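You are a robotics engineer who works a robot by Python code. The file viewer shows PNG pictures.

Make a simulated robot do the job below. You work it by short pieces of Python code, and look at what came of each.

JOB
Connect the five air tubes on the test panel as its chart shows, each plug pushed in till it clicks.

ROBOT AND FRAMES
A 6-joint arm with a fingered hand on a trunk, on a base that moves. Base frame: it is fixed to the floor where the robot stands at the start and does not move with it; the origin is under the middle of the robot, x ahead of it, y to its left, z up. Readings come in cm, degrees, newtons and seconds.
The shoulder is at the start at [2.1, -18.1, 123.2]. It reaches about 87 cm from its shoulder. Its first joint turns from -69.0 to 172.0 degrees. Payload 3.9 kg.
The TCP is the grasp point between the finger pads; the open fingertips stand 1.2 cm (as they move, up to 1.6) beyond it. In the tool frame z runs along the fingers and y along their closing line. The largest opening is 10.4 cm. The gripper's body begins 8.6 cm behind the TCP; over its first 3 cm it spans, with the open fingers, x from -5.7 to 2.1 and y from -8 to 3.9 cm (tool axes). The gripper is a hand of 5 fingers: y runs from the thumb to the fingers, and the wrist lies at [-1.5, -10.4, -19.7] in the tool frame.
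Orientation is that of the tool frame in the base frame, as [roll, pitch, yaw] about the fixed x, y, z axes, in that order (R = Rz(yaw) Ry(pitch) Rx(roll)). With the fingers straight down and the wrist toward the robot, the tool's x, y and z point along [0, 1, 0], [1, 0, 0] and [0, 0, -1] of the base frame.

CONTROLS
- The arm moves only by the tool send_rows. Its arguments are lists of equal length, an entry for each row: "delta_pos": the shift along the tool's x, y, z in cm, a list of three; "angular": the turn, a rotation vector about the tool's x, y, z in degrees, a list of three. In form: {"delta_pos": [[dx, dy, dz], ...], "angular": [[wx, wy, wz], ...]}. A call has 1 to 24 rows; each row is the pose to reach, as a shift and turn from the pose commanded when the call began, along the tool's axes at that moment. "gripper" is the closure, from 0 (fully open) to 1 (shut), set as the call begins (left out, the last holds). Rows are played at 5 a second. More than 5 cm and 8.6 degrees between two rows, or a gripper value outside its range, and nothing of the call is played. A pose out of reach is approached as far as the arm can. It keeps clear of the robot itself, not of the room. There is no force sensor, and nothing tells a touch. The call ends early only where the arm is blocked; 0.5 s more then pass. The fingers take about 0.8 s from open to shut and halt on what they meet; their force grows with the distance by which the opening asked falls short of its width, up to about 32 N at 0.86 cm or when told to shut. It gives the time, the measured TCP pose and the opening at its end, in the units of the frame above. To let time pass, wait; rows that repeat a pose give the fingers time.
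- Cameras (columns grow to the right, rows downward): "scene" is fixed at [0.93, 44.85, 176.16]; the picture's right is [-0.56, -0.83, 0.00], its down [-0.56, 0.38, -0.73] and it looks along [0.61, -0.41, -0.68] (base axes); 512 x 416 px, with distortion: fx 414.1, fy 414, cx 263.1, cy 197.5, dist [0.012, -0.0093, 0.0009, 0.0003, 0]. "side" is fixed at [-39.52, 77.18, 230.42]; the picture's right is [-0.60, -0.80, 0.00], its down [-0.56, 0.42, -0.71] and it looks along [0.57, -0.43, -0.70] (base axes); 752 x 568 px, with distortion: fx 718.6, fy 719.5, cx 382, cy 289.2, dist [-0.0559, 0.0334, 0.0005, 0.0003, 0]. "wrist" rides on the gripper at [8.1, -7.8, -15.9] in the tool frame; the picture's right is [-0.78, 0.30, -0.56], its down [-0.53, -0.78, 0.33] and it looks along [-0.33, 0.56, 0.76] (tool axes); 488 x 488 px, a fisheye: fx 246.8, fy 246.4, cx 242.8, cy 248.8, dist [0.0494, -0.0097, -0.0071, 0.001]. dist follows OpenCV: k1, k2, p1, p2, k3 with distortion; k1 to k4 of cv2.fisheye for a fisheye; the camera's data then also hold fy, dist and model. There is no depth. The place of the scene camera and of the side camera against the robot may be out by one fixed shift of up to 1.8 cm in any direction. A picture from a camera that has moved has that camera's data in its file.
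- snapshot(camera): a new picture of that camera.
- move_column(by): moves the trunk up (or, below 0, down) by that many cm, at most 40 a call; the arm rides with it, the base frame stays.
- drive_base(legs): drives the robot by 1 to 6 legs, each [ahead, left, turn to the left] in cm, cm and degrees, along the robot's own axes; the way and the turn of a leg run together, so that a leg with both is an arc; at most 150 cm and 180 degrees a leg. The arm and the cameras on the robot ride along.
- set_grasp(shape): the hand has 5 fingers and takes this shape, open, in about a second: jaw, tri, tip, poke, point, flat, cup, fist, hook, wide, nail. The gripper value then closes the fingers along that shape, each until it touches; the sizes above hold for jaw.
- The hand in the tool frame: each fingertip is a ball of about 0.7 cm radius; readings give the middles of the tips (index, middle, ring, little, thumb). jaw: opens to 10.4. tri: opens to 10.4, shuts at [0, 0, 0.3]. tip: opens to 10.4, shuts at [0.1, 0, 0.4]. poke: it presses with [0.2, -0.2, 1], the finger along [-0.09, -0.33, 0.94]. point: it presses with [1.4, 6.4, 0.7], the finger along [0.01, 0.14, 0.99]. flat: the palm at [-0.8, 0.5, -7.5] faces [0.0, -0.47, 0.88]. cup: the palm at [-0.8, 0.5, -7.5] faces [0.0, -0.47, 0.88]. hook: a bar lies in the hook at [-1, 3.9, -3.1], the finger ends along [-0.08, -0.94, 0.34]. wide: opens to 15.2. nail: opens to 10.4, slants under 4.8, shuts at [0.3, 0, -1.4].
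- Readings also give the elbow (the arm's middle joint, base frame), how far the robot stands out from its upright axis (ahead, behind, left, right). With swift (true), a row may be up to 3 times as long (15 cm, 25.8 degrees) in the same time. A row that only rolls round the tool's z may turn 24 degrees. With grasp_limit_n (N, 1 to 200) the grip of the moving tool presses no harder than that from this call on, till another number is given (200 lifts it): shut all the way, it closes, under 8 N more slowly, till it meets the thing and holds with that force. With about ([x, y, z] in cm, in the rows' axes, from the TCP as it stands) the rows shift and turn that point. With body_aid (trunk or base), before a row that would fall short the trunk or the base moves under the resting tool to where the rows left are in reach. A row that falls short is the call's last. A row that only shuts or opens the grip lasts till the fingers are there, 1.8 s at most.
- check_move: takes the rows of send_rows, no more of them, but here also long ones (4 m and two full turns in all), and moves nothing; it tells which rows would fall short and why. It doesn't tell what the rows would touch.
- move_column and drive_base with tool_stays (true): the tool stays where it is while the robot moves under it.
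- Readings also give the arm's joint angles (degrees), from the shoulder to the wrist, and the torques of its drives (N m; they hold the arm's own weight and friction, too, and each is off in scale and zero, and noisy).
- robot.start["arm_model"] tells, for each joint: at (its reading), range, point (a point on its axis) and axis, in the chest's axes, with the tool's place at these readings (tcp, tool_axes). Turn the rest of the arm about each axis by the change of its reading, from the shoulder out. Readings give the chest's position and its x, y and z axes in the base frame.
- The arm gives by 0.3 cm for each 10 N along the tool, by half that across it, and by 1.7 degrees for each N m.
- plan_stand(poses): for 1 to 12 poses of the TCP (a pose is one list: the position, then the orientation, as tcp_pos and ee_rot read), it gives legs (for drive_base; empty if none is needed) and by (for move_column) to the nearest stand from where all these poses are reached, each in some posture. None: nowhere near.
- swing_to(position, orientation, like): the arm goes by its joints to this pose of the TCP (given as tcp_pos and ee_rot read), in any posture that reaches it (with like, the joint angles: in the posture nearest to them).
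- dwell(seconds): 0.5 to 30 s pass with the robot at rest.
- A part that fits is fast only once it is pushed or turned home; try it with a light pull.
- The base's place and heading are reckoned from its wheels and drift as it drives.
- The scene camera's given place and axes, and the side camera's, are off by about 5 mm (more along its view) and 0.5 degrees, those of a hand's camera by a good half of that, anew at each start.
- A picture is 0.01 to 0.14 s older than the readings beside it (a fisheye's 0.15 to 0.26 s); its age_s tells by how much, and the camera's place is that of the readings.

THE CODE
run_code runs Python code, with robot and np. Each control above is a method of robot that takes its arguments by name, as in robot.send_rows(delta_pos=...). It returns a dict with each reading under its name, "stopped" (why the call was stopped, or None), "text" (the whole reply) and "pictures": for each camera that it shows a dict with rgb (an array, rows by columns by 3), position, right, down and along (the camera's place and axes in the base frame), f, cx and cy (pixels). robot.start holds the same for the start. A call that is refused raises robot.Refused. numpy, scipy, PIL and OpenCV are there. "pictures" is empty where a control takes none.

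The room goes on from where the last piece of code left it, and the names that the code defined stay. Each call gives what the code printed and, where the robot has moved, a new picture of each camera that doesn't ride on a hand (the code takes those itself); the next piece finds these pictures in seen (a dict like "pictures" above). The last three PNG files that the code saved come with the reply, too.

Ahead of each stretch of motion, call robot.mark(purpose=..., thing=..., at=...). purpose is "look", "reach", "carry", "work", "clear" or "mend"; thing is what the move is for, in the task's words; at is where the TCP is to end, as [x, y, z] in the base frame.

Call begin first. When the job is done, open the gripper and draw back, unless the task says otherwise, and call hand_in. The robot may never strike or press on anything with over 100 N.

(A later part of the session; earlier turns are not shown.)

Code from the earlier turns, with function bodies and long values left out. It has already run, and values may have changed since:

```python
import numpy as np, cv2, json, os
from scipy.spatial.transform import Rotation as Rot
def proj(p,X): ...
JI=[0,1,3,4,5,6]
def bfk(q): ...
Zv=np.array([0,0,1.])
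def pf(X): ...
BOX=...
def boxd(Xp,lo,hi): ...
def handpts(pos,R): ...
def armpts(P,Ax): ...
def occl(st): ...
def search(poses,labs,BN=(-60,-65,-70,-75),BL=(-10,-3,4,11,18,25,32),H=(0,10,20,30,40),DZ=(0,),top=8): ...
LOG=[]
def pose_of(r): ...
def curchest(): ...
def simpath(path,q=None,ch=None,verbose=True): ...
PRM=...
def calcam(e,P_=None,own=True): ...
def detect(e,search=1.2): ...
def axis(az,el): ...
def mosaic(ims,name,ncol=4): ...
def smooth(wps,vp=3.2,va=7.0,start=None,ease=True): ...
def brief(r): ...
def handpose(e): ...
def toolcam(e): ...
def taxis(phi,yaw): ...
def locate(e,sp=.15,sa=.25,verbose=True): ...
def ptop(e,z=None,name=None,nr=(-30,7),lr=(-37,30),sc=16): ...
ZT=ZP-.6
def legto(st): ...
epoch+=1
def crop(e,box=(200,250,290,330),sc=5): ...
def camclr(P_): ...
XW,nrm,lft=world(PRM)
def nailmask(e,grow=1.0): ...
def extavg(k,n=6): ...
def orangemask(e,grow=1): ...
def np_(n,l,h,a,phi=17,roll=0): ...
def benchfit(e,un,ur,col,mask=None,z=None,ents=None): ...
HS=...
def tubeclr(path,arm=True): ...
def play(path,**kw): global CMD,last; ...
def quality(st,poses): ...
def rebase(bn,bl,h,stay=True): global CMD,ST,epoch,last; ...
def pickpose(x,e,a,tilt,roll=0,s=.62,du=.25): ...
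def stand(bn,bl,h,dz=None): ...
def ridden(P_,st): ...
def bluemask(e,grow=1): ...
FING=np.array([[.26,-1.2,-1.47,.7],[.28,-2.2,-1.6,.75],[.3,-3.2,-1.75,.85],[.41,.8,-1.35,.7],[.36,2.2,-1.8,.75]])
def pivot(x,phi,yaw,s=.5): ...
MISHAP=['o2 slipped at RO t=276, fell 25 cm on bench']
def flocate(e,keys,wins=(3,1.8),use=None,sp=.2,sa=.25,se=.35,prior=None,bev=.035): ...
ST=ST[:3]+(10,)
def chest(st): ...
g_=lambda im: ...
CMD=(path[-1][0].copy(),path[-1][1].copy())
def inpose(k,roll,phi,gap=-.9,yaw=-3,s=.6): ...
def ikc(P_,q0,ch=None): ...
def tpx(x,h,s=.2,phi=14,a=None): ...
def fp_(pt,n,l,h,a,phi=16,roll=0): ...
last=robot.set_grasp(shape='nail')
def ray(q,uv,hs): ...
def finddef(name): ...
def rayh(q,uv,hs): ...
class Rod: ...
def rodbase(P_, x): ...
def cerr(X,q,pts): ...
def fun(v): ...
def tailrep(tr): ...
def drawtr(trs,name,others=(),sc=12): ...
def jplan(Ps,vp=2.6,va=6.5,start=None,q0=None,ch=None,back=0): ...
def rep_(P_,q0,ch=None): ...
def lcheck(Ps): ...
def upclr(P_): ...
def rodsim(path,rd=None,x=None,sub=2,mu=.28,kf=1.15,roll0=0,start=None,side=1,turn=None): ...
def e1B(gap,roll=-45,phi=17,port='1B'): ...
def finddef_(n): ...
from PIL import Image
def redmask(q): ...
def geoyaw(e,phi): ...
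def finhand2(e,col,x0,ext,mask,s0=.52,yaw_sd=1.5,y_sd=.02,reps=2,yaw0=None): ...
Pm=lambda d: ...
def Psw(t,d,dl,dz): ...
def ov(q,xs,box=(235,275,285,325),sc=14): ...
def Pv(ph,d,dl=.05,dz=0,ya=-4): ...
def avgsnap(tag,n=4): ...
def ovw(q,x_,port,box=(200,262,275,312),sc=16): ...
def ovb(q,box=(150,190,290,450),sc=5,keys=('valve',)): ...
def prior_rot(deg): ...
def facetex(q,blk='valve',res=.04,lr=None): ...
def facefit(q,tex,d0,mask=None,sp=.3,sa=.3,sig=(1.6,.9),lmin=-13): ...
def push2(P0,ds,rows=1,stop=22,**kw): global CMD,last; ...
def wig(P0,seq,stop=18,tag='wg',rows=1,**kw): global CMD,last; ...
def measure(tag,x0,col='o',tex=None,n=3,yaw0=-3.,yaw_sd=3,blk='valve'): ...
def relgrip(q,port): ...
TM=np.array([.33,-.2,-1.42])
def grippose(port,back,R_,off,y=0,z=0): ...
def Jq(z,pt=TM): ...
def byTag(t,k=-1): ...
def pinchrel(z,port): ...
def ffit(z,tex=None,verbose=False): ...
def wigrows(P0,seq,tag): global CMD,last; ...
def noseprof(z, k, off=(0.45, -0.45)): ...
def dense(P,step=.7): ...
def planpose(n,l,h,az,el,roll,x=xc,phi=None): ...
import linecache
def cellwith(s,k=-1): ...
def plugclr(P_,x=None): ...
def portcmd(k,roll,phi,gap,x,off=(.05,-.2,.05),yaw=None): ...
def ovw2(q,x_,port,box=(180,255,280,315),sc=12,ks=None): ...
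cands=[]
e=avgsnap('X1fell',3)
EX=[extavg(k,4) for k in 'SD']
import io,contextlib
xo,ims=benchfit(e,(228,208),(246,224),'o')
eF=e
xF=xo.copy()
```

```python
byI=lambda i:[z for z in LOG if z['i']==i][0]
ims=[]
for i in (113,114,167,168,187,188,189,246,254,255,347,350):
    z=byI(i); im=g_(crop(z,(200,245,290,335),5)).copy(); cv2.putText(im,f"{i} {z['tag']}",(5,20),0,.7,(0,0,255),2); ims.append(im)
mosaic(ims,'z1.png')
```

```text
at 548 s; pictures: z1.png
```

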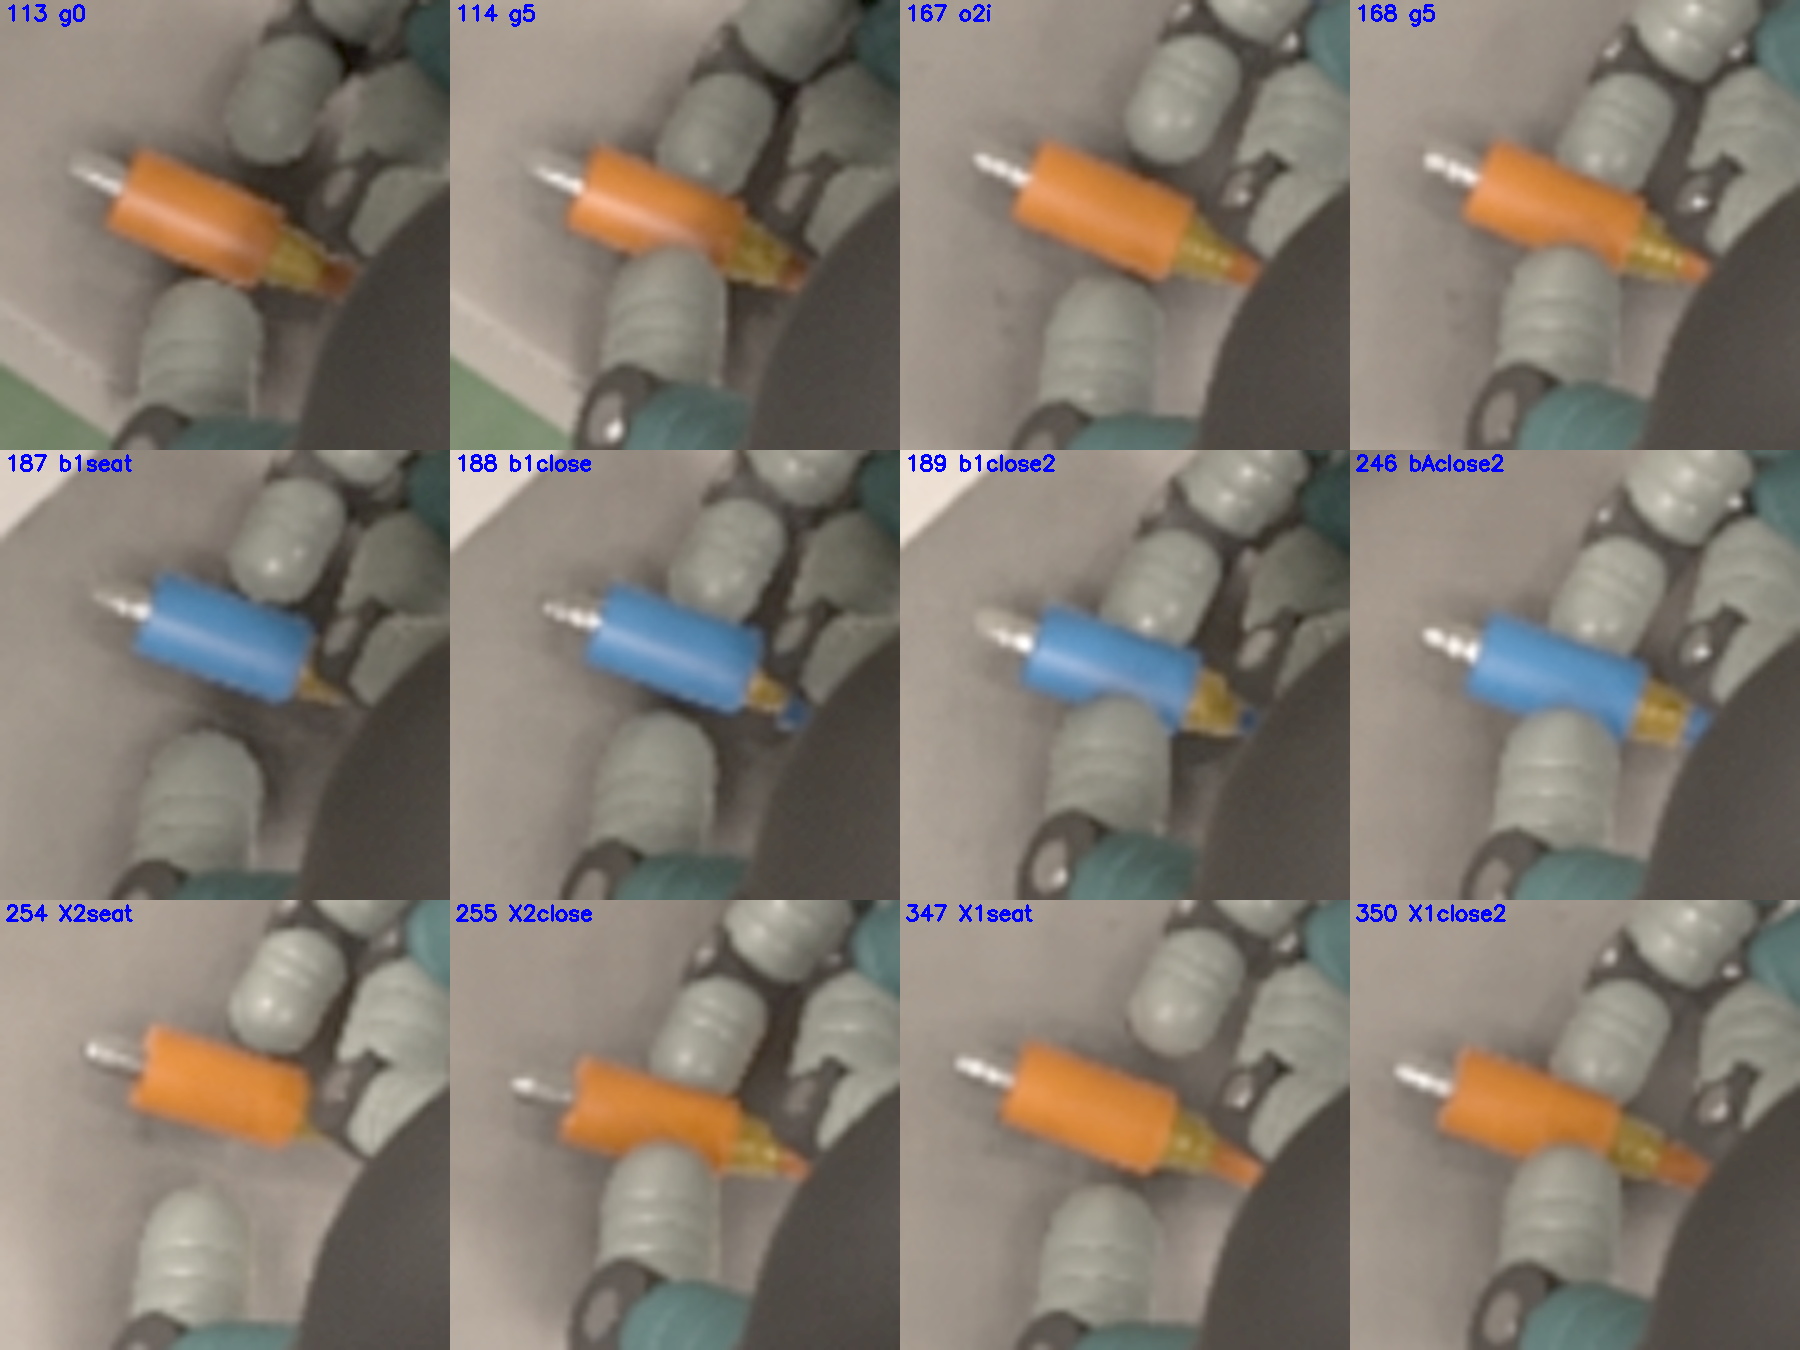

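```python
REF=byI(350)
def tshift(z,cx,cy,hw,hh,S=5,R=5):
    g=lambda im:cv2.resize(np.log(im.astype(np.float32)+8),None,fx=S,fy=S,interpolation=cv2.INTER_CUBIC)
    def feat(im):
        I=g(im); a=cv2.GaussianBlur(I,(0,0),3); return a
    T=feat(REF['rgb'][cy-hh:cy+hh,cx-hw:cx+hw]); I=feat(z['rgb'][cy-hh-R:cy+hh+R,cx-hw-R:cx+hw+R])
    f=lambda A:(A[...,1]-.5*(A[...,0]+A[...,2])).astype(np.float32)
    gm=lambda A:np.sqrt(cv2.Sobel(A,cv2.CV_32F,1,0)**2+cv2.Sobel(A,cv2.CV_32F,0,1)**2).sum(2)
    r=cv2.matchTemplate(gm(I),gm(T),cv2.TM_CCOEFF_NORMED); _,v,_,p=cv2.minMaxLoc(r); return np.array(p)/S-R,v
tcR=toolcam(REF); PT=np.array([.35,-.27,-1.48]); u0=proj(tcR,[PT])[0]
def offimg(z,x_):
    a=taxis(*x_[3:5]); U=proj(toolcam(z),[x_[:3]+1.2*a,x_[:3]-1.2*a]); t=(U[1]-U[0]); t/=np.linalg.norm(t); n_=np.array([-t[1],t[0]])
    dt_,v1=tshift(z,243,305,11,9); di,v2=tshift(z,255,263,9,7); c=u0+(dt_+di)/2
    dz=np.cross(a,[0,1,0]); k=(proj(tcR,[PT+.5*dz])[0]-u0)@n_/.5
    return ((U[0]-c)@n_)/k,dt_,di,v1,v2
for i in (85,86,87,88,89,114,115,116,121,122,144,145,146,147,159,160,161,162,168,169,170,189,190,191,246,255,256,257,263,350,351,352):
    z=byI(i); im=z['rgb'][275:295,228:245].reshape(-1,3).mean(0); col='b' if im[2]>im[0] else 'o'; keep={k:z[k] for k in ('x','off','views') if k in z}
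    m_=nailmask(z)|(bluemask(z,0) if col=='o' else orangemask(z,0))
    with contextlib.redirect_stdout(io.StringIO()): x_=finhand2(z,col,np.array([.8,-.3,-1.25,15,-4.]),[],m_,yaw_sd=2,yaw0=-4,y_sd=.02,reps=2)
    o,dt_,di,v1,v2=offimg(z,x_); print(i,z['tag'],'off_img %.2f'%o,'fit off %.2f'%z['off'],'phi %.0f'%x_[3],'Cx %.2f'%x_[0],'thumb',dt_,'index',di,'%.2f %.2f'%(v1,v2)); z.update(keep)
```

```text
85 g5 off_img 0.06 fit off 0.19 phi 11 Cx 0.94 thumb [-1.   0.8] index [-0.4 -0.2] 0.65 0.80
86 g22 off_img 0.18 fit off 0.08 phi 9 Cx 0.94 thumb [ 0.4 -2.6] index [-0.8  0.4] 0.57 0.81
87 glift off_img 0.23 fit off 0.10 phi 13 Cx 0.96 thumb [-1.  -3.4] index [-1.4  0. ] 0.45 0.85
88 pre2A_2 off_img 0.12 fit off 0.03 phi 7 Cx 1.00 thumb [ 0.6 -0.6] index [-1.4  0.4] 0.40 0.74
89 near2 off_img 0.37 fit off 0.14 phi 8 Cx 1.00 thumb [ 5.  -1.4] index [-1.  1.] 0.40 0.78
114 g5 off_img 0.03 fit off -0.14 phi 11 Cx 1.03 thumb [0.2 0. ] index [ 0.6 -1.6] 0.72 0.78
115 glift off_img 0.15 fit off 0.05 phi 13 Cx 0.86 thumb [ 0.2 -2.4] index [-0.4  0. ] 0.54 0.83
116 o1up off_img 0.16 fit off 0.11 phi 11 Cx 0.87 thumb [-1.  -3.2] index [-0.6  0. ] 0.48 0.87
121 2Bpre off_img 0.25 fit off 0.12 phi 0 Cx 0.97 thumb [-0.8 -1.4] index [-1.4 -0.2] 0.36 0.60
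122 2Bnear off_img 0.13 fit off 0.13 phi 5 Cx 0.86 thumb [0.4 0.2] index [-2.  -0.2] 0.36 0.54
144 g5 off_img 0.30 fit off 0.25 phi 18 Cx 0.76 thumb [-0.6 -0.4] index [ 0.  -0.4] 0.61 0.94
145 glift off_img 0.35 fit off 0.16 phi 15 Cx 0.86 thumb [-1.2 -2. ] index [-1.6  0.2] 0.64 0.87
146 ROpre off_img 0.58 fit off 0.32 phi 13 Cx 0.75 thumb [ 5.  -2.2] index [-2.2 -0.4] 0.40 0.77
147 ROnear off_img 0.70 fit off 0.60 phi 13 Cx 0.62 thumb [ 4.6 -1. ] index [-2.  -0.2] 0.43 0.87
159 g5 off_img 0.10 fit off 0.10 phi 19 Cx 0.87 thumb [-2.4  0.2] index [-1.8  0.4] 0.67 0.91
160 glift off_img 0.15 fit off -0.09 phi 16 Cx 0.99 thumb [-2.4 -1. ] index [-1.2  2. ] 0.59 0.94
161 ROpre2 off_img 0.02 fit off 0.00 phi 11 Cx 0.87 thumb [-0.2  1.2] index [-1.2  2.2] 0.46 0.86
162 ROnear2 off_img 0.51 fit off 0.39 phi -5 Cx 0.44 thumb [-2.4 -5. ] index [0.4 3.4] 0.41 0.57
168 g5 off_img -0.18 fit off -0.14 phi 13 Cx 1.01 thumb [-0.4  0. ] index [ 0.8 -1.4] 0.80 0.95
169 RO_a off_img -0.18 fit off -0.20 phi 4 Cx 1.02 thumb [-2.4  0. ] index [-0.2  0.2] 0.48 0.82
170 RO_b off_img -0.22 fit off -0.24 phi 16 Cx 1.03 thumb [-1.4  0.6] index [0.  0.2] 0.45 0.82
189 b1close2 off_img -0.12 fit off -0.19 phi 16 Cx 0.86 thumb [-1.2  0. ] index [-0.2 -0.2] 0.55 0.83
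190 RCarr off_img 0.36 fit off -0.20 phi 8 Cx 0.88 thumb [ 5.  -4.2] index [-1.4 -0.4] 0.35 0.75
191 RC_0 off_img 0.37 fit off -0.20 phi 5 Cx 0.87 thumb [ 5.  -4.2] index [-1.4 -0.4] 0.33 0.75
246 bAclose2 off_img -0.19 fit off -0.32 phi 15 Cx 0.96 thumb [-1.   3.4] index [-0.8  1.4] 0.70 0.93
255 X2close off_img 0.04 fit off 0.05 phi 25 Cx 0.74 thumb [-0.6 -0.6] index [-0.6 -0.6] 0.77 0.91
256 o2_1B_pre off_img 0.19 fit off -0.10 phi 4 Cx 0.88 thumb [-1.4 -2.8] index [0. 0.] 0.58 0.89
257 o2_1B_pre2 off_img 0.23 fit off -0.03 phi -3 Cx 0.94 thumb [-1.4 -2.8] index [0. 0.] 0.57 0.88
263 o2_1B_avg off_img 0.26 fit off -0.02 phi -3 Cx 0.95 thumb [-1.2 -2.8] index [0. 0.] 0.58 0.89
350 X1close2 off_img 0.05 fit off 0.06 phi 18 Cx 1.12 thumb [-0.4  0. ] index [0. 0.] 0.78 0.97
351 NO_pre off_img 0.51 fit off 0.27 phi 4 Cx 1.09 thumb [-0.4 -3. ] index [-0.6  0.4] 0.38 0.87
352 NO_a off_img 0.61 fit off 0.35 phi 20 Cx 1.04 thumb [-0.2 -3.4] index [-0.6  0.4] 0.41 0.87
at 548 s; pictures: none, as the robot has not moved
```

```python
def handblk(P_):
    hp,hr=handpts(P_[0][None],P_[1][None]); X=pf(hp[0]); return min((round(float((boxd(X,*b)-hr).min()),1),k) for k,b in BOX.items() if k!='table')
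Pk=pickpose(xF,eF,22,18,roll=-1.5,s=.5,du=ZT+.52-xF[2]); Ppre=(Pk[0]+3*Zv-.5*nrm,Pk[1]); print(camclr(Pk),camclr(Ppre),handblk(Pk),handblk(Ppre))
xc=np.array([.8,-.32,-1.3,18,-4.])
for dz in (15,17,19):
    ch=chest(ST[:3]+(dz,)); qk,er=ikc(Pk,[0,30,0,60,0,-45,90],ch); print('dz',dz,rep_(Pk,qk,ch))
    for roll in (52,60):
        PE=portcmd('NO',roll,24,1.2,xc); sc,qq=quality(ST[:3]+(dz,),[PE]); w0=(Pk[0]+1.8*Zv-.5*nrm,Pk[1]); q0,_=ikc(w0,qk,ch)
        try:
            cp=smooth([w0],1.0,7,start=Pk,ease=False)+jplan([planpose(-4.5,2,7,22,5,8),planpose(-6,6,16,14,8,30),PE],3,7.5,start=w0,q0=q0,ch=ch)
            print('  ',roll,qq[0].round(0),len(cp),'cam',min(camclr(p)[1] for p in cp),'hand',min(handblk(p) for p in cp),'plug',min(plugclr(p) for p in cp[:-3]),end=' '); rows,qn=simpath(cp,q=qk,ch=ch)
        except Exception as ex: print(roll,ex)
```

```text
('panel', np.float64(3.5)) ('nest', np.float64(1.75)) (1.2, 'valve') (-0.0, 'valve')
Traceback (most recent call last):
  File "code388", line 6, in <module>
    ch=chest(ST[:3]+(dz,)); qk,er=ikc(Pk,[0,30,0,60,0,-45,90],ch); print('dz',dz,rep_(Pk,qk,ch))
                                  ~~~^^^^^^^^^^^^^^^^^^^^^^^^^^^^
  File "code287", line 4, in ikc
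    c,Rc=ch or curchest(); q,e_,P,Ax=bik(((P_[0]-c)@Rc)[None],(Rc.T@P_[1])[None],np.array(q0,float)[None],it=40); return q[0],e_[0]
                                     ~~~^^^^^^^^^^^^^^^^^^^^^^^^^^^^^^^^^^^^^^^^^^^^^^^^^^^^^^^^^^^^^^^^^^^^^^^^
  File "code6", line 15, in bik
    p,R,P,Ax=bfk(q)
             ~~~^^^
  File "code6", line 8, in bfk
    P[:,i]=R@PT[i]+t; Ax[:,i]=R@AX[i]
           ~^~~~~~
ValueError: matmul: Input operand 1 does not have enough dimensions (has 0, gufunc core with signature (n?,k),(k,m?)->(n?,m?) requires 1)
at 548 s; pictures: none, as the robot has not moved
```

```python
PTimg=PT.copy()
import re
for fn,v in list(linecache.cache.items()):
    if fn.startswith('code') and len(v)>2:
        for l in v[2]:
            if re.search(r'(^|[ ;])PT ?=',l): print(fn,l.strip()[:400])
```

```text
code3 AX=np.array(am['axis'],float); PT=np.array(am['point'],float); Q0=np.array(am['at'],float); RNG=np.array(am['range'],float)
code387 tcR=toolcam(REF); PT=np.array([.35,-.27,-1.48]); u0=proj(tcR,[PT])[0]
at 548 s; pictures: none, as the robot has not moved
```

```python
PT=np.array(robot.start['arm_model']['point'],float)
print(ikc(CMD,last['joint angles']),last['joint angles'])
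# names assigned in this context's cells that older helper functions use as globals
import types,dis
newc=[fn for fn in linecache.cache if fn.startswith('code') and fn[4:].isdigit() and int(fn[4:])>=335]
import ast
asg=set()
for fn in newc:
    try: tr=ast.parse(''.join(linecache.cache[fn][2]))
    except Exception: continue
    def walk(n):
        for c in ast.iter_child_nodes(n):
            if isinstance(c,(ast.FunctionDef,ast.Lambda,ast.ListComp,ast.GeneratorExp,ast.DictComp)): 
                if isinstance(c,ast.FunctionDef): asg.add(c.name)
                continue
            if isinstance(c,ast.Name) and isinstance(c.ctx,ast.Store): asg.add(c.id)
            walk(c)
    walk(tr)
def gl(co):
    s={i.argval for i in dis.get_instructions(co) if i.opname=='LOAD_GLOBAL'}
    for k in co.co_consts:
        if isinstance(k,types.CodeType): s|=gl(k)
    return s
hit={}
for nm,f_ in list(globals().items()):
    cos=[f_.__code__] if isinstance(f_,types.FunctionType) else ([m.__code__ for m in vars(f_).values() if isinstance(m,types.FunctionType)] if isinstance(f_,type) else [])
    for co in cos:
        if co.co_filename.startswith('code') and co.co_filename not in newc:
            for g in gl(co)&asg: hit.setdefault(g,[]).append(nm)
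print(min(newc),hit)
```

```text
(array([ -6.22,  43.73,   0.  ,  78.23,   9.57, -46.38,  84.95]), np.float64(1.6596842797708905e-14)) [-7.1, 44.3, 0.0, 79.7, 9.4, -47.2, 86.1]
code335 {'PT': ['fk', 'bfk'], 'poses': ['score', 'score2', 'score3', 'score4'], 'xh': ['look', 'look2', 'dep', 'handmask', 'scan', 'desc'], 'e1_': ['dep', 'near2B', 'near', 'feedpose', 'pv'], 'TQ0': ['feed', 'pull', 'step', 'push'], 'FE': ['feed', 'pull', 'step'], 'e': ['near2B', 'near', 'fnear', 'insert', 'fun'], 'mo': ['near', 'fnear'], 'ROLL': ['feedpose', 'pv', 'pw'], 'xh0': ['feedpose'], 'tq0': ['seatrep'], 'PIN': ['pull', 'release'], 'p0': ['push'], 'mk': ['fun']}
at 548 s; pictures: none, as the robot has not moved
```

```python
for az_ in (18,21):
    Pk=pickpose(xF,eF,az_,18,roll=-1.5,s=.5,du=ZT+.52-xF[2]); a_=axis(xF[3],0)
    print(az_,handblk(Pk),[handblk((Pk[0]+u*Zv-b*a_,Pk[1]))[0] for u,b in ((1.5,1),(1.5,2),(2,2),(2.5,2.5),(3,3),(4,4))],camclr(Pk))
Pk=pickpose(xF,eF,21,18,roll=-1.5,s=.5,du=ZT+.52-xF[2])
for dz in (15,17,19):
    ch=chest(ST[:3]+(dz,)); qk,er=ikc(Pk,[0,30,0,60,0,-45,90],ch); print('dz',dz,rep_(Pk,qk,ch))
    for roll in (52,60):
        PE=portcmd('NO',roll,24,1.2,xc); sc,qq=quality(ST[:3]+(dz,),[PE]); w0=(Pk[0]+1.3*Zv-1.0*a_,Pk[1]); q0,_=ikc(w0,qk,ch)
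        try:
            cp=smooth([w0],1.0,7,start=Pk,ease=False)+jplan([planpose(-4.5,1.5,5,22,3,4),planpose(-6,6,16,14,8,30),PE],3,7.5,start=w0,q0=q0,ch=ch)
            print('  ',roll,qq[0].round(0),len(cp),'cam',min(camclr(p)[1] for p in cp),'hand',min(handblk(p) for p in cp),'plug',min(plugclr(p) for p in cp[:-3]),end=' '); rows,qn=simpath(cp,q=qk,ch=ch)
        except Exception as ex: print(roll,ex)
```

```text
18 (1.2, 'valve') [0.8, 1.7, 1.5, 1.9, 2.4, 2.7] ('panel', np.float64(2.9))
21 (1.2, 'valve') [0.7, 1.5, 1.4, 1.8, 2.2, 2.5] ('panel', np.float64(3.35))
dz 15 ([27.0, 30.0, 0.0, 30.0, -17.0, -42.0, 102.0], 0.0, 4.0, 13.2, 3.35)
   52 [  9.  64.   0.  95.  66. -82. 141.] 15 cam 2.08 hand (0.8, 'valve') plug (1.8, 'valve') q_end [  9.  64.  95.  66. -82. 141.] err 0.00 armclr 6.9 handclr 0.3 smin 4.1 maxstep 10 margin 31
   60 [  5.  69.   0.  92.  78. -73. 139.] 16 cam 2.1 hand (0.8, 'valve') plug (1.8, 'valve') q_end [  5.  69.  92.  78. -73. 139.] err 0.00 armclr 6.9 handclr 0.3 smin 3.7 maxstep 10 margin 33
dz 17 ([37.0, 28.0, 0.0, 9.0, -27.0, -30.0, 109.0], 0.39, 0.4, 13.8, 3.35)
   52 [ 10.  61.   0.  93.  63. -81. 139.] 16 cam 2.1 hand (0.8, 'valve') plug (1.9, 'valve') q_end [ 10.  61.  93.  63. -81. 139.] err 0.00 armclr 6.8 handclr 0.3 smin 2.6 maxstep 12 margin 20
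   60 [  6.  65.   0.  90.  74. -73. 138.] 16 cam 2.05 hand (0.8, 'valve') plug (1.8, 'valve') q_end [  6.  65.  90.  74. -73. 138.] err 0.00 armclr 6.8 handclr 0.3 smin 2.6 maxstep 12 margin 20
dz 19 ([53.0, 31.0, 0.0, 1.0, -79.0, -10.0, 154.0], 28.17, 0.1, 16.2, 3.35)
52 ('ik', np.float64(33.554769595804714))
60 ('ik', np.float64(33.554769595804714))
at 548 s; pictures: none, as the robot has not moved
```

```python
robot.mark(purpose='mend',thing='orange plug that slipped: pick it up again',at=list(map(float,Pk[0])))
old=pose_of(last); last=robot.move_column(by=4); new=pose_of(last); print(last['text'][:200]); print(new[0]-old[0],Rot.from_matrix(new[1]@old[1].T).as_rotvec(degrees=True),curchest()[0],chest(ST[:3]+(14,))[0])
CMD=(CMD[0]+4*Zv,CMD[1]); ST=ST[:3]+(14,); brief(last)
Ppre=(Pk[0]+1.9*Zv-2.0*a_,Pk[1])
path=jplan([Ppre],2.4,6.5)+[Ppre]*2; rows,qn=simpath(path); print([handblk(p)[0] for p in path],[round(float(pf(p[0]+p[1]@TM)[2]-ZT),1) for p in path],min(camclr(p)[1] for p in path))
```

```text
clock: 549.3
tcp_pos: [59.61, 16.55, 87.25]
ee_rot: [178.6, -17.9, 54.0]
finger_gap: 0.0
shape: nail
fingertips: [[0.43, 0.3, -1.3], [-0.73, -0.19, -5.88], [-2.47, -0.35, -6.63], [-3.69, -0.49, -7.02]
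[-0.1  -0.02  1.93] [ 0.11  0.15 -0.04] [ -9.28  42.94 135.39] [ -9.43  42.5  137.6 ]
t 549.3 stop None tcp [59.61 16.55 87.25] err(n,l,z) [-0.06 -0.05 -1.91] rot err [ 0.03  0.16 -0.27] gap 0.0 tips [0.43, 0.3, -1.3] [0.22, -0.67, -1.5]
   q [-7.0, 44.2, 0.0, 79.5, 9.4, -47.2, 86.0] tq [5.67, 13.89, 0.52, 4.94, -1.07, 0.18, 0.12]
q_end [ 14.  36.  58.  -5. -58.  99.] err 0.00 armclr 8.2 handclr 1.4 smin 7.7 maxstep 5 margin 56
[3.0, 3.2, 3.2, 2.5, 1.9, 1.5, 1.4, 1.4, 1.4] [4.0, 3.2, 2.6, 2.5, 2.3, 2.3, 2.2, 2.2, 2.2] 3.2
at 549 s; pictures: scene, side
```

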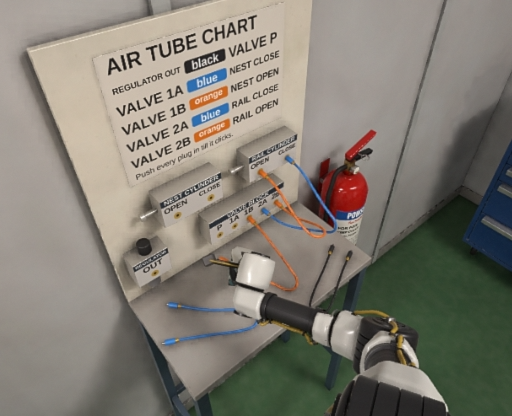

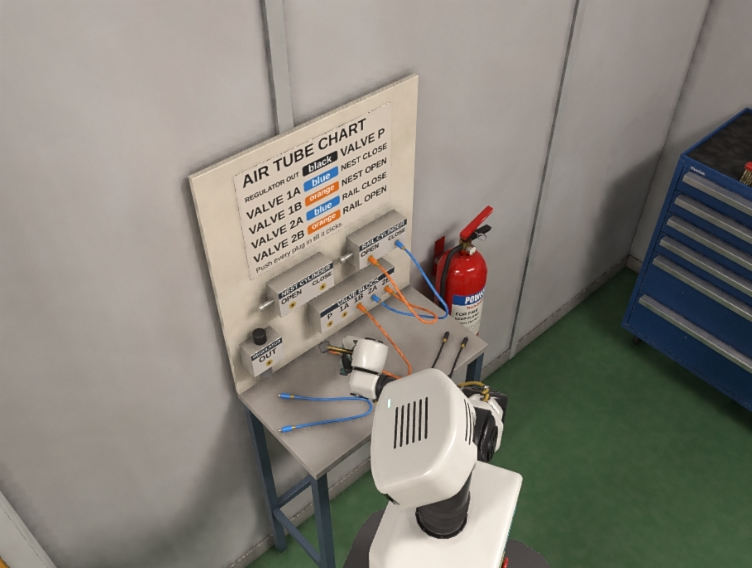

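```python
print(last['text'])
print({k:v for k,v in robot.start.items() if k not in ('pictures','text','arm_model')})
```

```text
clock: 549.3
tcp_pos: [59.61, 16.55, 87.25]
ee_rot: [178.6, -17.9, 54.0]
finger_gap: 0.0
shape: nail
fingertips: [[0.43, 0.3, -1.3], [-0.73, -0.19, -5.88], [-2.47, -0.35, -6.63], [-3.69, -0.49, -7.02], [0.22, -0.67, -1.5]]
joint angles: [-7.0, 44.2, 0.0, 79.5, 9.4, -47.2, 86.0]
joint torques: [5.67, 13.89, 0.52, 4.94, -1.07, 0.18, 0.12]
elbow: [16.14, 10.69, 111.38]
out of reach, approached as far as the arm can: row 1
trunk travel left (down, up): [-45.7, 0.0]
robot x, y, heading: [-6.87, 44.72, 33.1]
stands out: [42.2, 31.5, 28.4, 65.6]
chest position: [-9.28, 42.94, 135.39]
chest axes: [[0.8391, 0.5439, 0.0], [-0.5439, 0.8391, 0.0039], [0.0021, -0.0033, 1.0]]
{'stopped': None, 'clock': 0.0, 'tcp_pos': [40.32, -18.08, 97.9], 'ee_rot': [-180.0, -0.3, 90.0], 'finger_gap': 10.36, 'shape': 'jaw', 'fingertips': [[0.55, 5.84, 0.25], [-1.03, 5.93, 0.41], [-2.76, 5.99, -0.04], [-4.27, 5.72, -1.85], [0.03, -5.89, 0.23]], 'joint angles': [-36.4, 147.3, 0.0, 142.3, 11.5, -40.7, 139.4], 'joint torques': [11.24, 3.75, 0.96, -0.76, -0.48, -0.66, 0.14], 'elbow': [21.85, -35.94, 142.82], 'trunk travel left (down, up)': [-33.6, 12.1], 'robot x, y, heading': [0.13, -0.12, 0.1], 'stands out': [47.8, 28.4, 28.4, 43.8], 'chest position': [-1.7, -0.23, 123.26], 'chest axes': [[0.9992, 0.0001, -0.0409], [0.0, 1.0, 0.0027], [0.0409, -0.0027, 0.9992]]}
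at 549 s; pictures: none, as the robot has not moved
```

```python
CMD=(pose_of(last)[0]-np.array([.04,-.04,.16]),CMD[1]); ST=ST[:3]+(12,); brief(last)
poses_=[inpose('NO',55,24),inpose('NO',55,24,gap=2),inpose('NC',60,24),inpose('NC',60,24,gap=2),inpose('1A',-40,25),inpose('1A',-40,25,gap=2),inpose('P',-35,25),inpose('OUT',20,25),Pk,np_(-3.3,18,.7,35,18),np_(-6,5,.7,45,18),np_(-12,-5,.7,30,18),np_(-10,5,.7,60,18)]
labs_=['NO','NO2','NC','NC2','1A','1A2','P','OUT','X1','bB','tail','k1','k2']
sc,qq=quality(ST,poses_); print(dict(zip(labs_,sc.round(0))))
out=search(poses_,labs_,BN=(-60,-64,-68,-72,-76),BL=(20,28,36,44,52,60),H=(-10,0,10,20,33,45),DZ=(12,),top=14)
```

```text
t 549.3 stop None tcp [59.61 16.55 87.25] err(n,l,z) [ 0.04 -0.04  0.16] rot err [ 0.03  0.16 -0.27] gap 0.0 tips [0.43, 0.3, -1.3] [0.22, -0.67, -1.5]
   q [-7.0, 44.2, 0.0, 79.5, 9.4, -47.2, 86.0] tq [5.67, 13.89, 0.52, 4.94, -1.07, 0.18, 0.12]
{'NO': np.float64(17.0), 'NO2': np.float64(6.0), 'NC': np.float64(11.0), 'NC2': np.float64(-50.0), '1A': np.float64(22.0), '1A2': np.float64(24.0), 'P': np.float64(22.0), 'OUT': np.float64(22.0), 'X1': np.float64(26.0), 'bB': np.float64(22.0), 'tail': np.float64(33.0), 'k1': np.float64(31.0), 'k2': np.float64(27.0)}
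15.0 15.5 (-72, 28, 33, 12) [0, 3] []
14.8 12.7 (-64, 44, 20, 12) [4, 12] []
14.5 10.3 (-72, 36, 33, 12) [0, 4] []
14.4 10.8 (-68, 36, 20, 12) [11, 7] []
14.0 11.1 (-60, 52, 10, 12) [0, 10] []
14.0 9.9 (-72, 20, 33, 12) [0, 1] []
13.8 8.6 (-68, 20, 33, 12) [0, 3] []
13.5 1.9 (-64, 36, 20, 12) [25, 14] ['bB:2']
13.2 8.5 (-64, 44, 10, 12) [4, 12] []
12.9 -50.0 (-60, 52, 20, 12) [0, 10] ['NO2:-50']
12.8 -50.0 (-68, 44, 20, 12) [0, 8] ['X1:-50']
12.8 -50.0 (-68, 28, 33, 12) [6, 5] ['NC2:-50']
12.7 -50.0 (-60, 44, 20, 12) [12, 16] ['NC2:-50']
12.6 5.9 (-68, 28, 20, 12) [5, 5] ['NO2:6']
at 549 s; pictures: none, as the robot has not moved
```

```python
print(finddef_('reloc')); print(finddef_('ext')); print(finddef_('legto')); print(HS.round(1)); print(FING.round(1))
cS,cD=calcam(EX[0])['position'],calcam(EX[1])['position']; print(pf(cS),pf(cD))
def vis(P_,x,st,q=None):
    H=np.vstack([HS,FING]); X=P_[0]+H[:,:3]@P_[1].T; r=H[:,3]; out=[]
    if q is not None:
        c,Rc=chest(st); p,R,P,Ax=bfk(np.array(q)[None]); ap,ar=armpts(P,Ax); X=np.vstack([X,ap[0]@Rc.T+c]); r=np.r_[r,np.ravel(ar)]
    for cam in (cS,cD):
        cam=ridden((cam,np.eye(3)),st)[0]
        for s in (2.0,1.2):
            T=P_[0]+P_[1]@(x[:3]+s*taxis(*x[3:5])); d=(cam-T)/np.linalg.norm(cam-T); t=np.clip((X-T)@d,0,None); out.append(round(float((np.linalg.norm(X-T-t[:,None]*d,axis=1)-r).min()),1))
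    return out
print('check NO40',vis(byTag('NO_a')['cmd'],cands[2],ST,byTag('NO_a')['q']))
res=[]
for bn in (-69,-72,-75):
  for bl in (22,26,30,34):
    for h in (28,33,40):
        st=stand(bn,bl,h); sc,qq=quality(st,poses_); res.append((sc.min(),bn,bl,h,sc,qq))
res.sort(key=lambda r:-r[0])
x24=pivot(xc,24,-5)
for r in res[:10]:
    st=stand(*r[1:4]); print(r[1:4],r[4].round(0),occl(st),'vis NO',vis(poses_[1],x24,st,r[5][1]),'NC',vis(poses_[3],x24,st,r[5][3]))
```

```text
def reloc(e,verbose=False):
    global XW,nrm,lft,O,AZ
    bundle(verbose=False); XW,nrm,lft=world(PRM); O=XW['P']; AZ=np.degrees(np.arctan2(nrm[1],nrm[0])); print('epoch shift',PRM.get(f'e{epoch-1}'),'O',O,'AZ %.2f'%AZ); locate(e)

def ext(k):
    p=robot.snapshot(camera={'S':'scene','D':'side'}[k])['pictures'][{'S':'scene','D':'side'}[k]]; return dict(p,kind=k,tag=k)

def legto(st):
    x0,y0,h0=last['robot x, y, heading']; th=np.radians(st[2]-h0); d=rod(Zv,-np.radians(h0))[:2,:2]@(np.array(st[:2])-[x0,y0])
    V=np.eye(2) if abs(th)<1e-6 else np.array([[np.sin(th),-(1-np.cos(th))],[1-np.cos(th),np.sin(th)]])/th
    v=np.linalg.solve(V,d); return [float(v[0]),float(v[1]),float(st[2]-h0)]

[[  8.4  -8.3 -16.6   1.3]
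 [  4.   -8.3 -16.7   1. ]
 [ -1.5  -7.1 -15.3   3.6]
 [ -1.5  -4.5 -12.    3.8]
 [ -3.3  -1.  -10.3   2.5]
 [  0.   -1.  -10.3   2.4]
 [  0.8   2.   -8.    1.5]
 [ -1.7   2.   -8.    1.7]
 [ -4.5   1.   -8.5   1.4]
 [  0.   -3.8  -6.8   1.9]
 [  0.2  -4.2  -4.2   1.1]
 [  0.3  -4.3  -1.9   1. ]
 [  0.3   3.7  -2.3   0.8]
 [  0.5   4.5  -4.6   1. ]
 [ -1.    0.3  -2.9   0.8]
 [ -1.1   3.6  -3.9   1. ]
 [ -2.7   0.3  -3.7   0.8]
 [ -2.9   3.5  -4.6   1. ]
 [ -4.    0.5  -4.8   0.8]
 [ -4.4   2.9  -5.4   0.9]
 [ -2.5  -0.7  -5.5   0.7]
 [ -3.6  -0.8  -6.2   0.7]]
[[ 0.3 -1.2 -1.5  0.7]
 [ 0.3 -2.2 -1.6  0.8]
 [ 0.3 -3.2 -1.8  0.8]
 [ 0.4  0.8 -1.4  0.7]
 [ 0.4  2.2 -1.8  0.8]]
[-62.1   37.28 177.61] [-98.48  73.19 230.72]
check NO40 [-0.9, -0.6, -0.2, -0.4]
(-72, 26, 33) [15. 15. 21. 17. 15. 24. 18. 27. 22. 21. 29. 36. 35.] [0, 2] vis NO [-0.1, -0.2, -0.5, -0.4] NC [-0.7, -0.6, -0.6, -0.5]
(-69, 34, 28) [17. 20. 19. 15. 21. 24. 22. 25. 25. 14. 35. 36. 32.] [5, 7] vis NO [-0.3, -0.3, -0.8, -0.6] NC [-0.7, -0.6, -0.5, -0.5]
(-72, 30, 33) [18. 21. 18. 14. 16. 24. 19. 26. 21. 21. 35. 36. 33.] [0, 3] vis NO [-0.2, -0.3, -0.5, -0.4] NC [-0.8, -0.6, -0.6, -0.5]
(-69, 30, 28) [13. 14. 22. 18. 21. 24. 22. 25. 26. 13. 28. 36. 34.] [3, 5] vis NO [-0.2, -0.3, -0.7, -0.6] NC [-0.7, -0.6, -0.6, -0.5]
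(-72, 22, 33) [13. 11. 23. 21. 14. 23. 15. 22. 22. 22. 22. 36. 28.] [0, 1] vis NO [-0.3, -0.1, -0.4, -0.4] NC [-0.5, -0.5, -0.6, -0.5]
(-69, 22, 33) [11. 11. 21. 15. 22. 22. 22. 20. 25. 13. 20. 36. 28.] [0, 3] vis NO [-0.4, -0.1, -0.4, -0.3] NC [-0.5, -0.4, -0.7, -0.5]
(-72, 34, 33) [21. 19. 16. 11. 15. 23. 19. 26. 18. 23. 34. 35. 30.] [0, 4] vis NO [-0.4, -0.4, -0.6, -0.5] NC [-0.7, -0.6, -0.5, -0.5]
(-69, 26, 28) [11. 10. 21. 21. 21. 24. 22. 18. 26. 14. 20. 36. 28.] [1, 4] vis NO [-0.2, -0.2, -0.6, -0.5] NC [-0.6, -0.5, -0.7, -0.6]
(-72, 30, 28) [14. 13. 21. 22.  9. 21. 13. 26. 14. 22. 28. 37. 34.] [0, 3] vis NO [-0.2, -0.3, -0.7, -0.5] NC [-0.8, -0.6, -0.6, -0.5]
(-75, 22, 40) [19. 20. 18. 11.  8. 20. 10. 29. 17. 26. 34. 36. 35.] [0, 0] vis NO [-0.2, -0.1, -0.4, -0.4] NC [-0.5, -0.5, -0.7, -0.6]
at 549 s; pictures: none, as the robot has not moved
```

```python
stn=stand(-71.5,29.5,32.5); sc,qq=quality(stn,poses_); print(sc.round(0),legto(stn))
robot.mark(purpose='mend',thing='orange plug that slipped: stand from which NEST OPEN is reached well',at=list(map(float,Pk[0])))
c0=CMD
rebase(-71.5,29.5,32.5)
e=avgsnap('newstand2',3); print(detect(e,search=2.5).keys()); Image.fromarray(e['rgb']).resize((976,976),Image.LANCZOS).save('w.png')
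print(finddef_('bundle')); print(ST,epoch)
```

```text
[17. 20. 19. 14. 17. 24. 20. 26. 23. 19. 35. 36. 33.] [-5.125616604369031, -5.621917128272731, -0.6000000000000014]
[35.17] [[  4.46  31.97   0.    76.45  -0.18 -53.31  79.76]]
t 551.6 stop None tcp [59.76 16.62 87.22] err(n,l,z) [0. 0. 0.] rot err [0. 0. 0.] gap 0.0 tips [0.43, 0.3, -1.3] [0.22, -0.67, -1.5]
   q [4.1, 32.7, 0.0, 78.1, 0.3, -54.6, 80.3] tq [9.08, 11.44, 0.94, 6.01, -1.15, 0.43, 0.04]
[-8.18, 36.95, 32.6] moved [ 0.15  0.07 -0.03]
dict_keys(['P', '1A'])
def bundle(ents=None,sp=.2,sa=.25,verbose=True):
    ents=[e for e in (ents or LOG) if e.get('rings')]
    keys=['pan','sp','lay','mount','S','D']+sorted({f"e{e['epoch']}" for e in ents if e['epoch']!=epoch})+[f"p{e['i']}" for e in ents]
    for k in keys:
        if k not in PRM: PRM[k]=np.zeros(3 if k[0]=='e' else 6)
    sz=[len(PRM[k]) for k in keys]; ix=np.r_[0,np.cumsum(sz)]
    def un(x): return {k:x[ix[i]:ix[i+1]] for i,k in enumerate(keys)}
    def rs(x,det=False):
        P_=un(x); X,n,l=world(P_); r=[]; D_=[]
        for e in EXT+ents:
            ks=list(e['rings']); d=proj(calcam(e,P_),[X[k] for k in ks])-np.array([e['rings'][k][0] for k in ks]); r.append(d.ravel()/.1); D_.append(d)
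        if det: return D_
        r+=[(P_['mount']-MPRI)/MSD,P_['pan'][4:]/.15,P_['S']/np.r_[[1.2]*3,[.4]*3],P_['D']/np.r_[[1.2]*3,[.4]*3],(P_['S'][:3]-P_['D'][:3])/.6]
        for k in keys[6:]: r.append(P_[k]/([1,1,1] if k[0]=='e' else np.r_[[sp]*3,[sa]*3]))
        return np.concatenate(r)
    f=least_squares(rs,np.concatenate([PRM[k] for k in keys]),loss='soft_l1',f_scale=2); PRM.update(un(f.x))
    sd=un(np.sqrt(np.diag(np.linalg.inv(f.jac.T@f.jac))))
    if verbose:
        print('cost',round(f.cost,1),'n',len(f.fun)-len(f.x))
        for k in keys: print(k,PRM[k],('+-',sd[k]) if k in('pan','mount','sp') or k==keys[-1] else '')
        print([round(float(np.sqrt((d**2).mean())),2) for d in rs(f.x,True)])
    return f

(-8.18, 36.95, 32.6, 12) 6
at 552 s; pictures: scene, side, w.png
```

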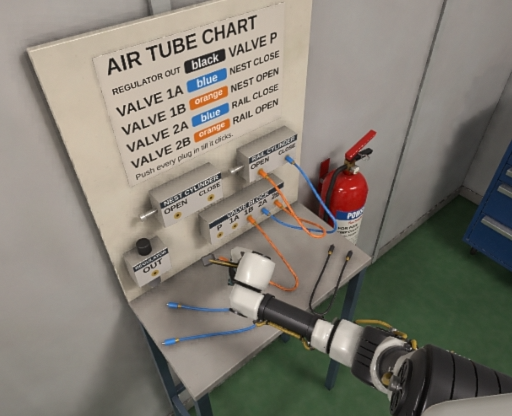

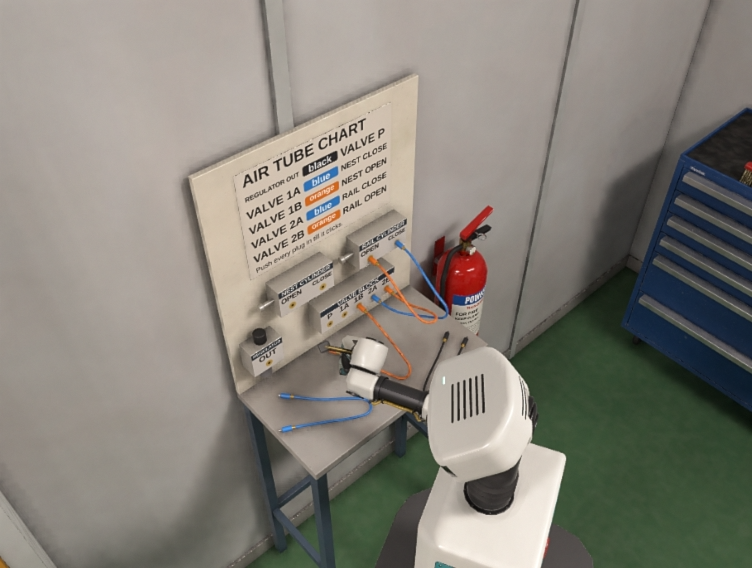

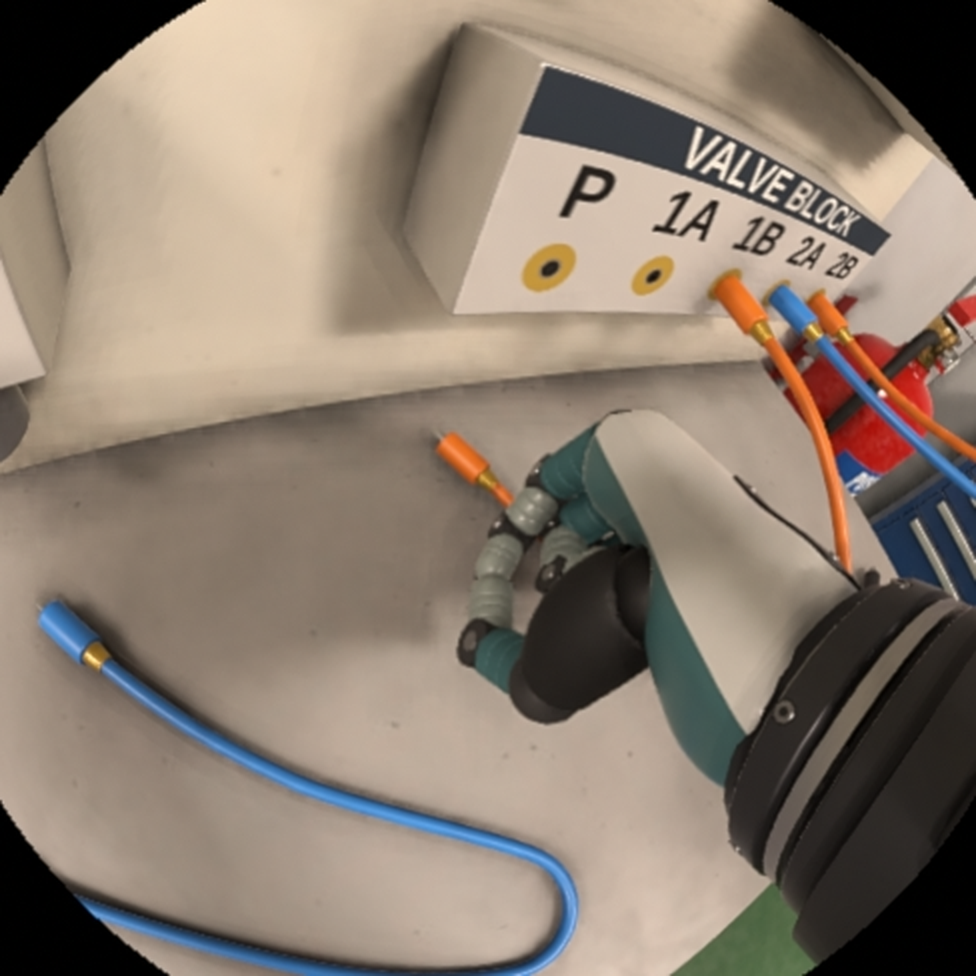

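```python
locate(e,sp=.6,sa=.3); flocate(e,['valve','reg'],prior=PRM[f"p{e['i']}"],sp=.6,sa=.6); flocate(e,['valve','reg'],prior=PRM[f"p{e['i']}"],sp=.6,sa=.6,wins=(2,1.6))
print(np.sqrt(np.diag(e['cov']))); print(finddef_('world')); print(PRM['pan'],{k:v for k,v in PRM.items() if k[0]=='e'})
for t in ('X1pre','X1seat','X1close2','X1fell'): print(t,PRM[f"p{byTag(t)['i']}"])
```

```text
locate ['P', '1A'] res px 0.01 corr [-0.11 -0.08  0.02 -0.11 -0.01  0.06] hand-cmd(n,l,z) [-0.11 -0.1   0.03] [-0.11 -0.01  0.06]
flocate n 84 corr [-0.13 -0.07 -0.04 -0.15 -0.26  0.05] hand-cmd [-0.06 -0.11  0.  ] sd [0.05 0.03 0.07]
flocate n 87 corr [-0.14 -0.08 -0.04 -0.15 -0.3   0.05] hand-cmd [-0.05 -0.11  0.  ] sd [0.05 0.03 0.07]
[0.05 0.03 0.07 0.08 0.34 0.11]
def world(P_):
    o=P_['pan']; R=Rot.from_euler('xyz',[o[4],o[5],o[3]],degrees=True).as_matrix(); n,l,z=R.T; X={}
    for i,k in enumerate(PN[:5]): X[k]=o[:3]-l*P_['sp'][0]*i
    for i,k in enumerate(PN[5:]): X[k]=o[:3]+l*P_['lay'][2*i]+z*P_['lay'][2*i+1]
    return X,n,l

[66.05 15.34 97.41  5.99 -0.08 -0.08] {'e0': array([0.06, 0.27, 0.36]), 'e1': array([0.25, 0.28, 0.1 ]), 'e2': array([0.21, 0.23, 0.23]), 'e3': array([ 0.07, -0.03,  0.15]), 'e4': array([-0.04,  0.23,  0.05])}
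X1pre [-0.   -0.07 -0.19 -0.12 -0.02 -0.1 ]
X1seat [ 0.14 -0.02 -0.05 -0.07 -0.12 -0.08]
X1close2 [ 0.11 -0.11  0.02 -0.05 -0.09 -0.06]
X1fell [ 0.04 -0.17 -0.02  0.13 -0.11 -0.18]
at 552 s; pictures: none, as the robot has not moved
```

```python
xo,ims=benchfit(e,(222,220),(240,236),'o'); a_=axis(xo[3],0)
Pk=pickpose(xo,e,22,18,roll=-1.5,s=.5,du=ZT+.52-xo[2]); Ppre=(Pk[0]+1.9*Zv-1.8*a_,Pk[1])
path=jplan([Ppre],2.4,6.5)+[Ppre]*3; rows,qn=simpath(path); print([handblk(p)[0] for p in path],[round(float(pf(p[0]+p[1]@TM)[2]-ZT),1) for p in path],min(camclr(p)[1] for p in path),tubeclr(path))
assert min(handblk(p)[0] for p in path)>1 and rows[:,9].min()>3
robot.mark(purpose='mend',thing='orange plug that slipped: pick it up again',at=list(map(float,Pk[0])))
play(path,gripper=.755,grasp_limit_n=200)
e=avgsnap('X1pre2',3); detect(e); locate(e,sp=.25); flocate(e,['valve'],prior=PRM[f"p{e['i']}"],sp=.3)
un,ur=proj(calcam(e),[xo[:3]+1.2*a_,xo[:3]-1.2*a_]); xo2,ims=benchfit(e,un,ur,'o',mask=nailmask(e))
Image.fromarray(np.hstack([cv2.resize(ims[0],(600,600)),cv2.resize(e['rgb'],(600,600))])).save('z1.png')
```

```text
plug n,l,h [ 0.21 -0.44  0.57] dir 25.0 el 1.3
q_end [ 22.  27.  53. -15. -60.  99.] err 0.00 armclr 8.0 handclr 1.1 smin 7.9 maxstep 5 margin 50
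[3.9, 3.6, 2.9, 2.2, 1.6, 1.2, 1.1, 1.1, 1.1, 1.1] [2.6, 2.6, 2.6, 2.4, 2.4, 2.4, 2.4, 2.4, 2.4, 2.4] 2.94 {'o1': (12.8, 5, 7), 'b1': (8.5, 9, 7), 'o2': (4.0, 9, 7)}
t 554.6 stop None tcp [64.48 13.87 87.08] err(n,l,z) [ 0.03 -0.1   0.04] rot err [0.11 0.18 0.02] gap 2.51 tips [0.26, 2.03, -1.32] [0.19, -2.09, -1.45]
   q [21.6, 27.4, 0.0, 55.6, -13.9, -61.9, 98.4] tq [11.39, 10.11, 0.54, 6.25, -1.21, 0.07, 0.03]
locate ['P', '1A'] res px 0.01 corr [-0.04  0.13 -0.05  0.07  0.01 -0.27] hand-cmd(n,l,z) [-0.04  0.06 -0.02] [ 0.18  0.19 -0.25]
flocate n 65 corr [-0.04  0.09 -0.07  0.07  0.09 -0.13] hand-cmd [-0.05  0.02 -0.05] sd [0.03 0.02 0.04]
plug n,l,h [ 0.17 -0.38  0.63] dir 24.8 el 2.2
at 555 s; pictures: scene, side, z1.png
```

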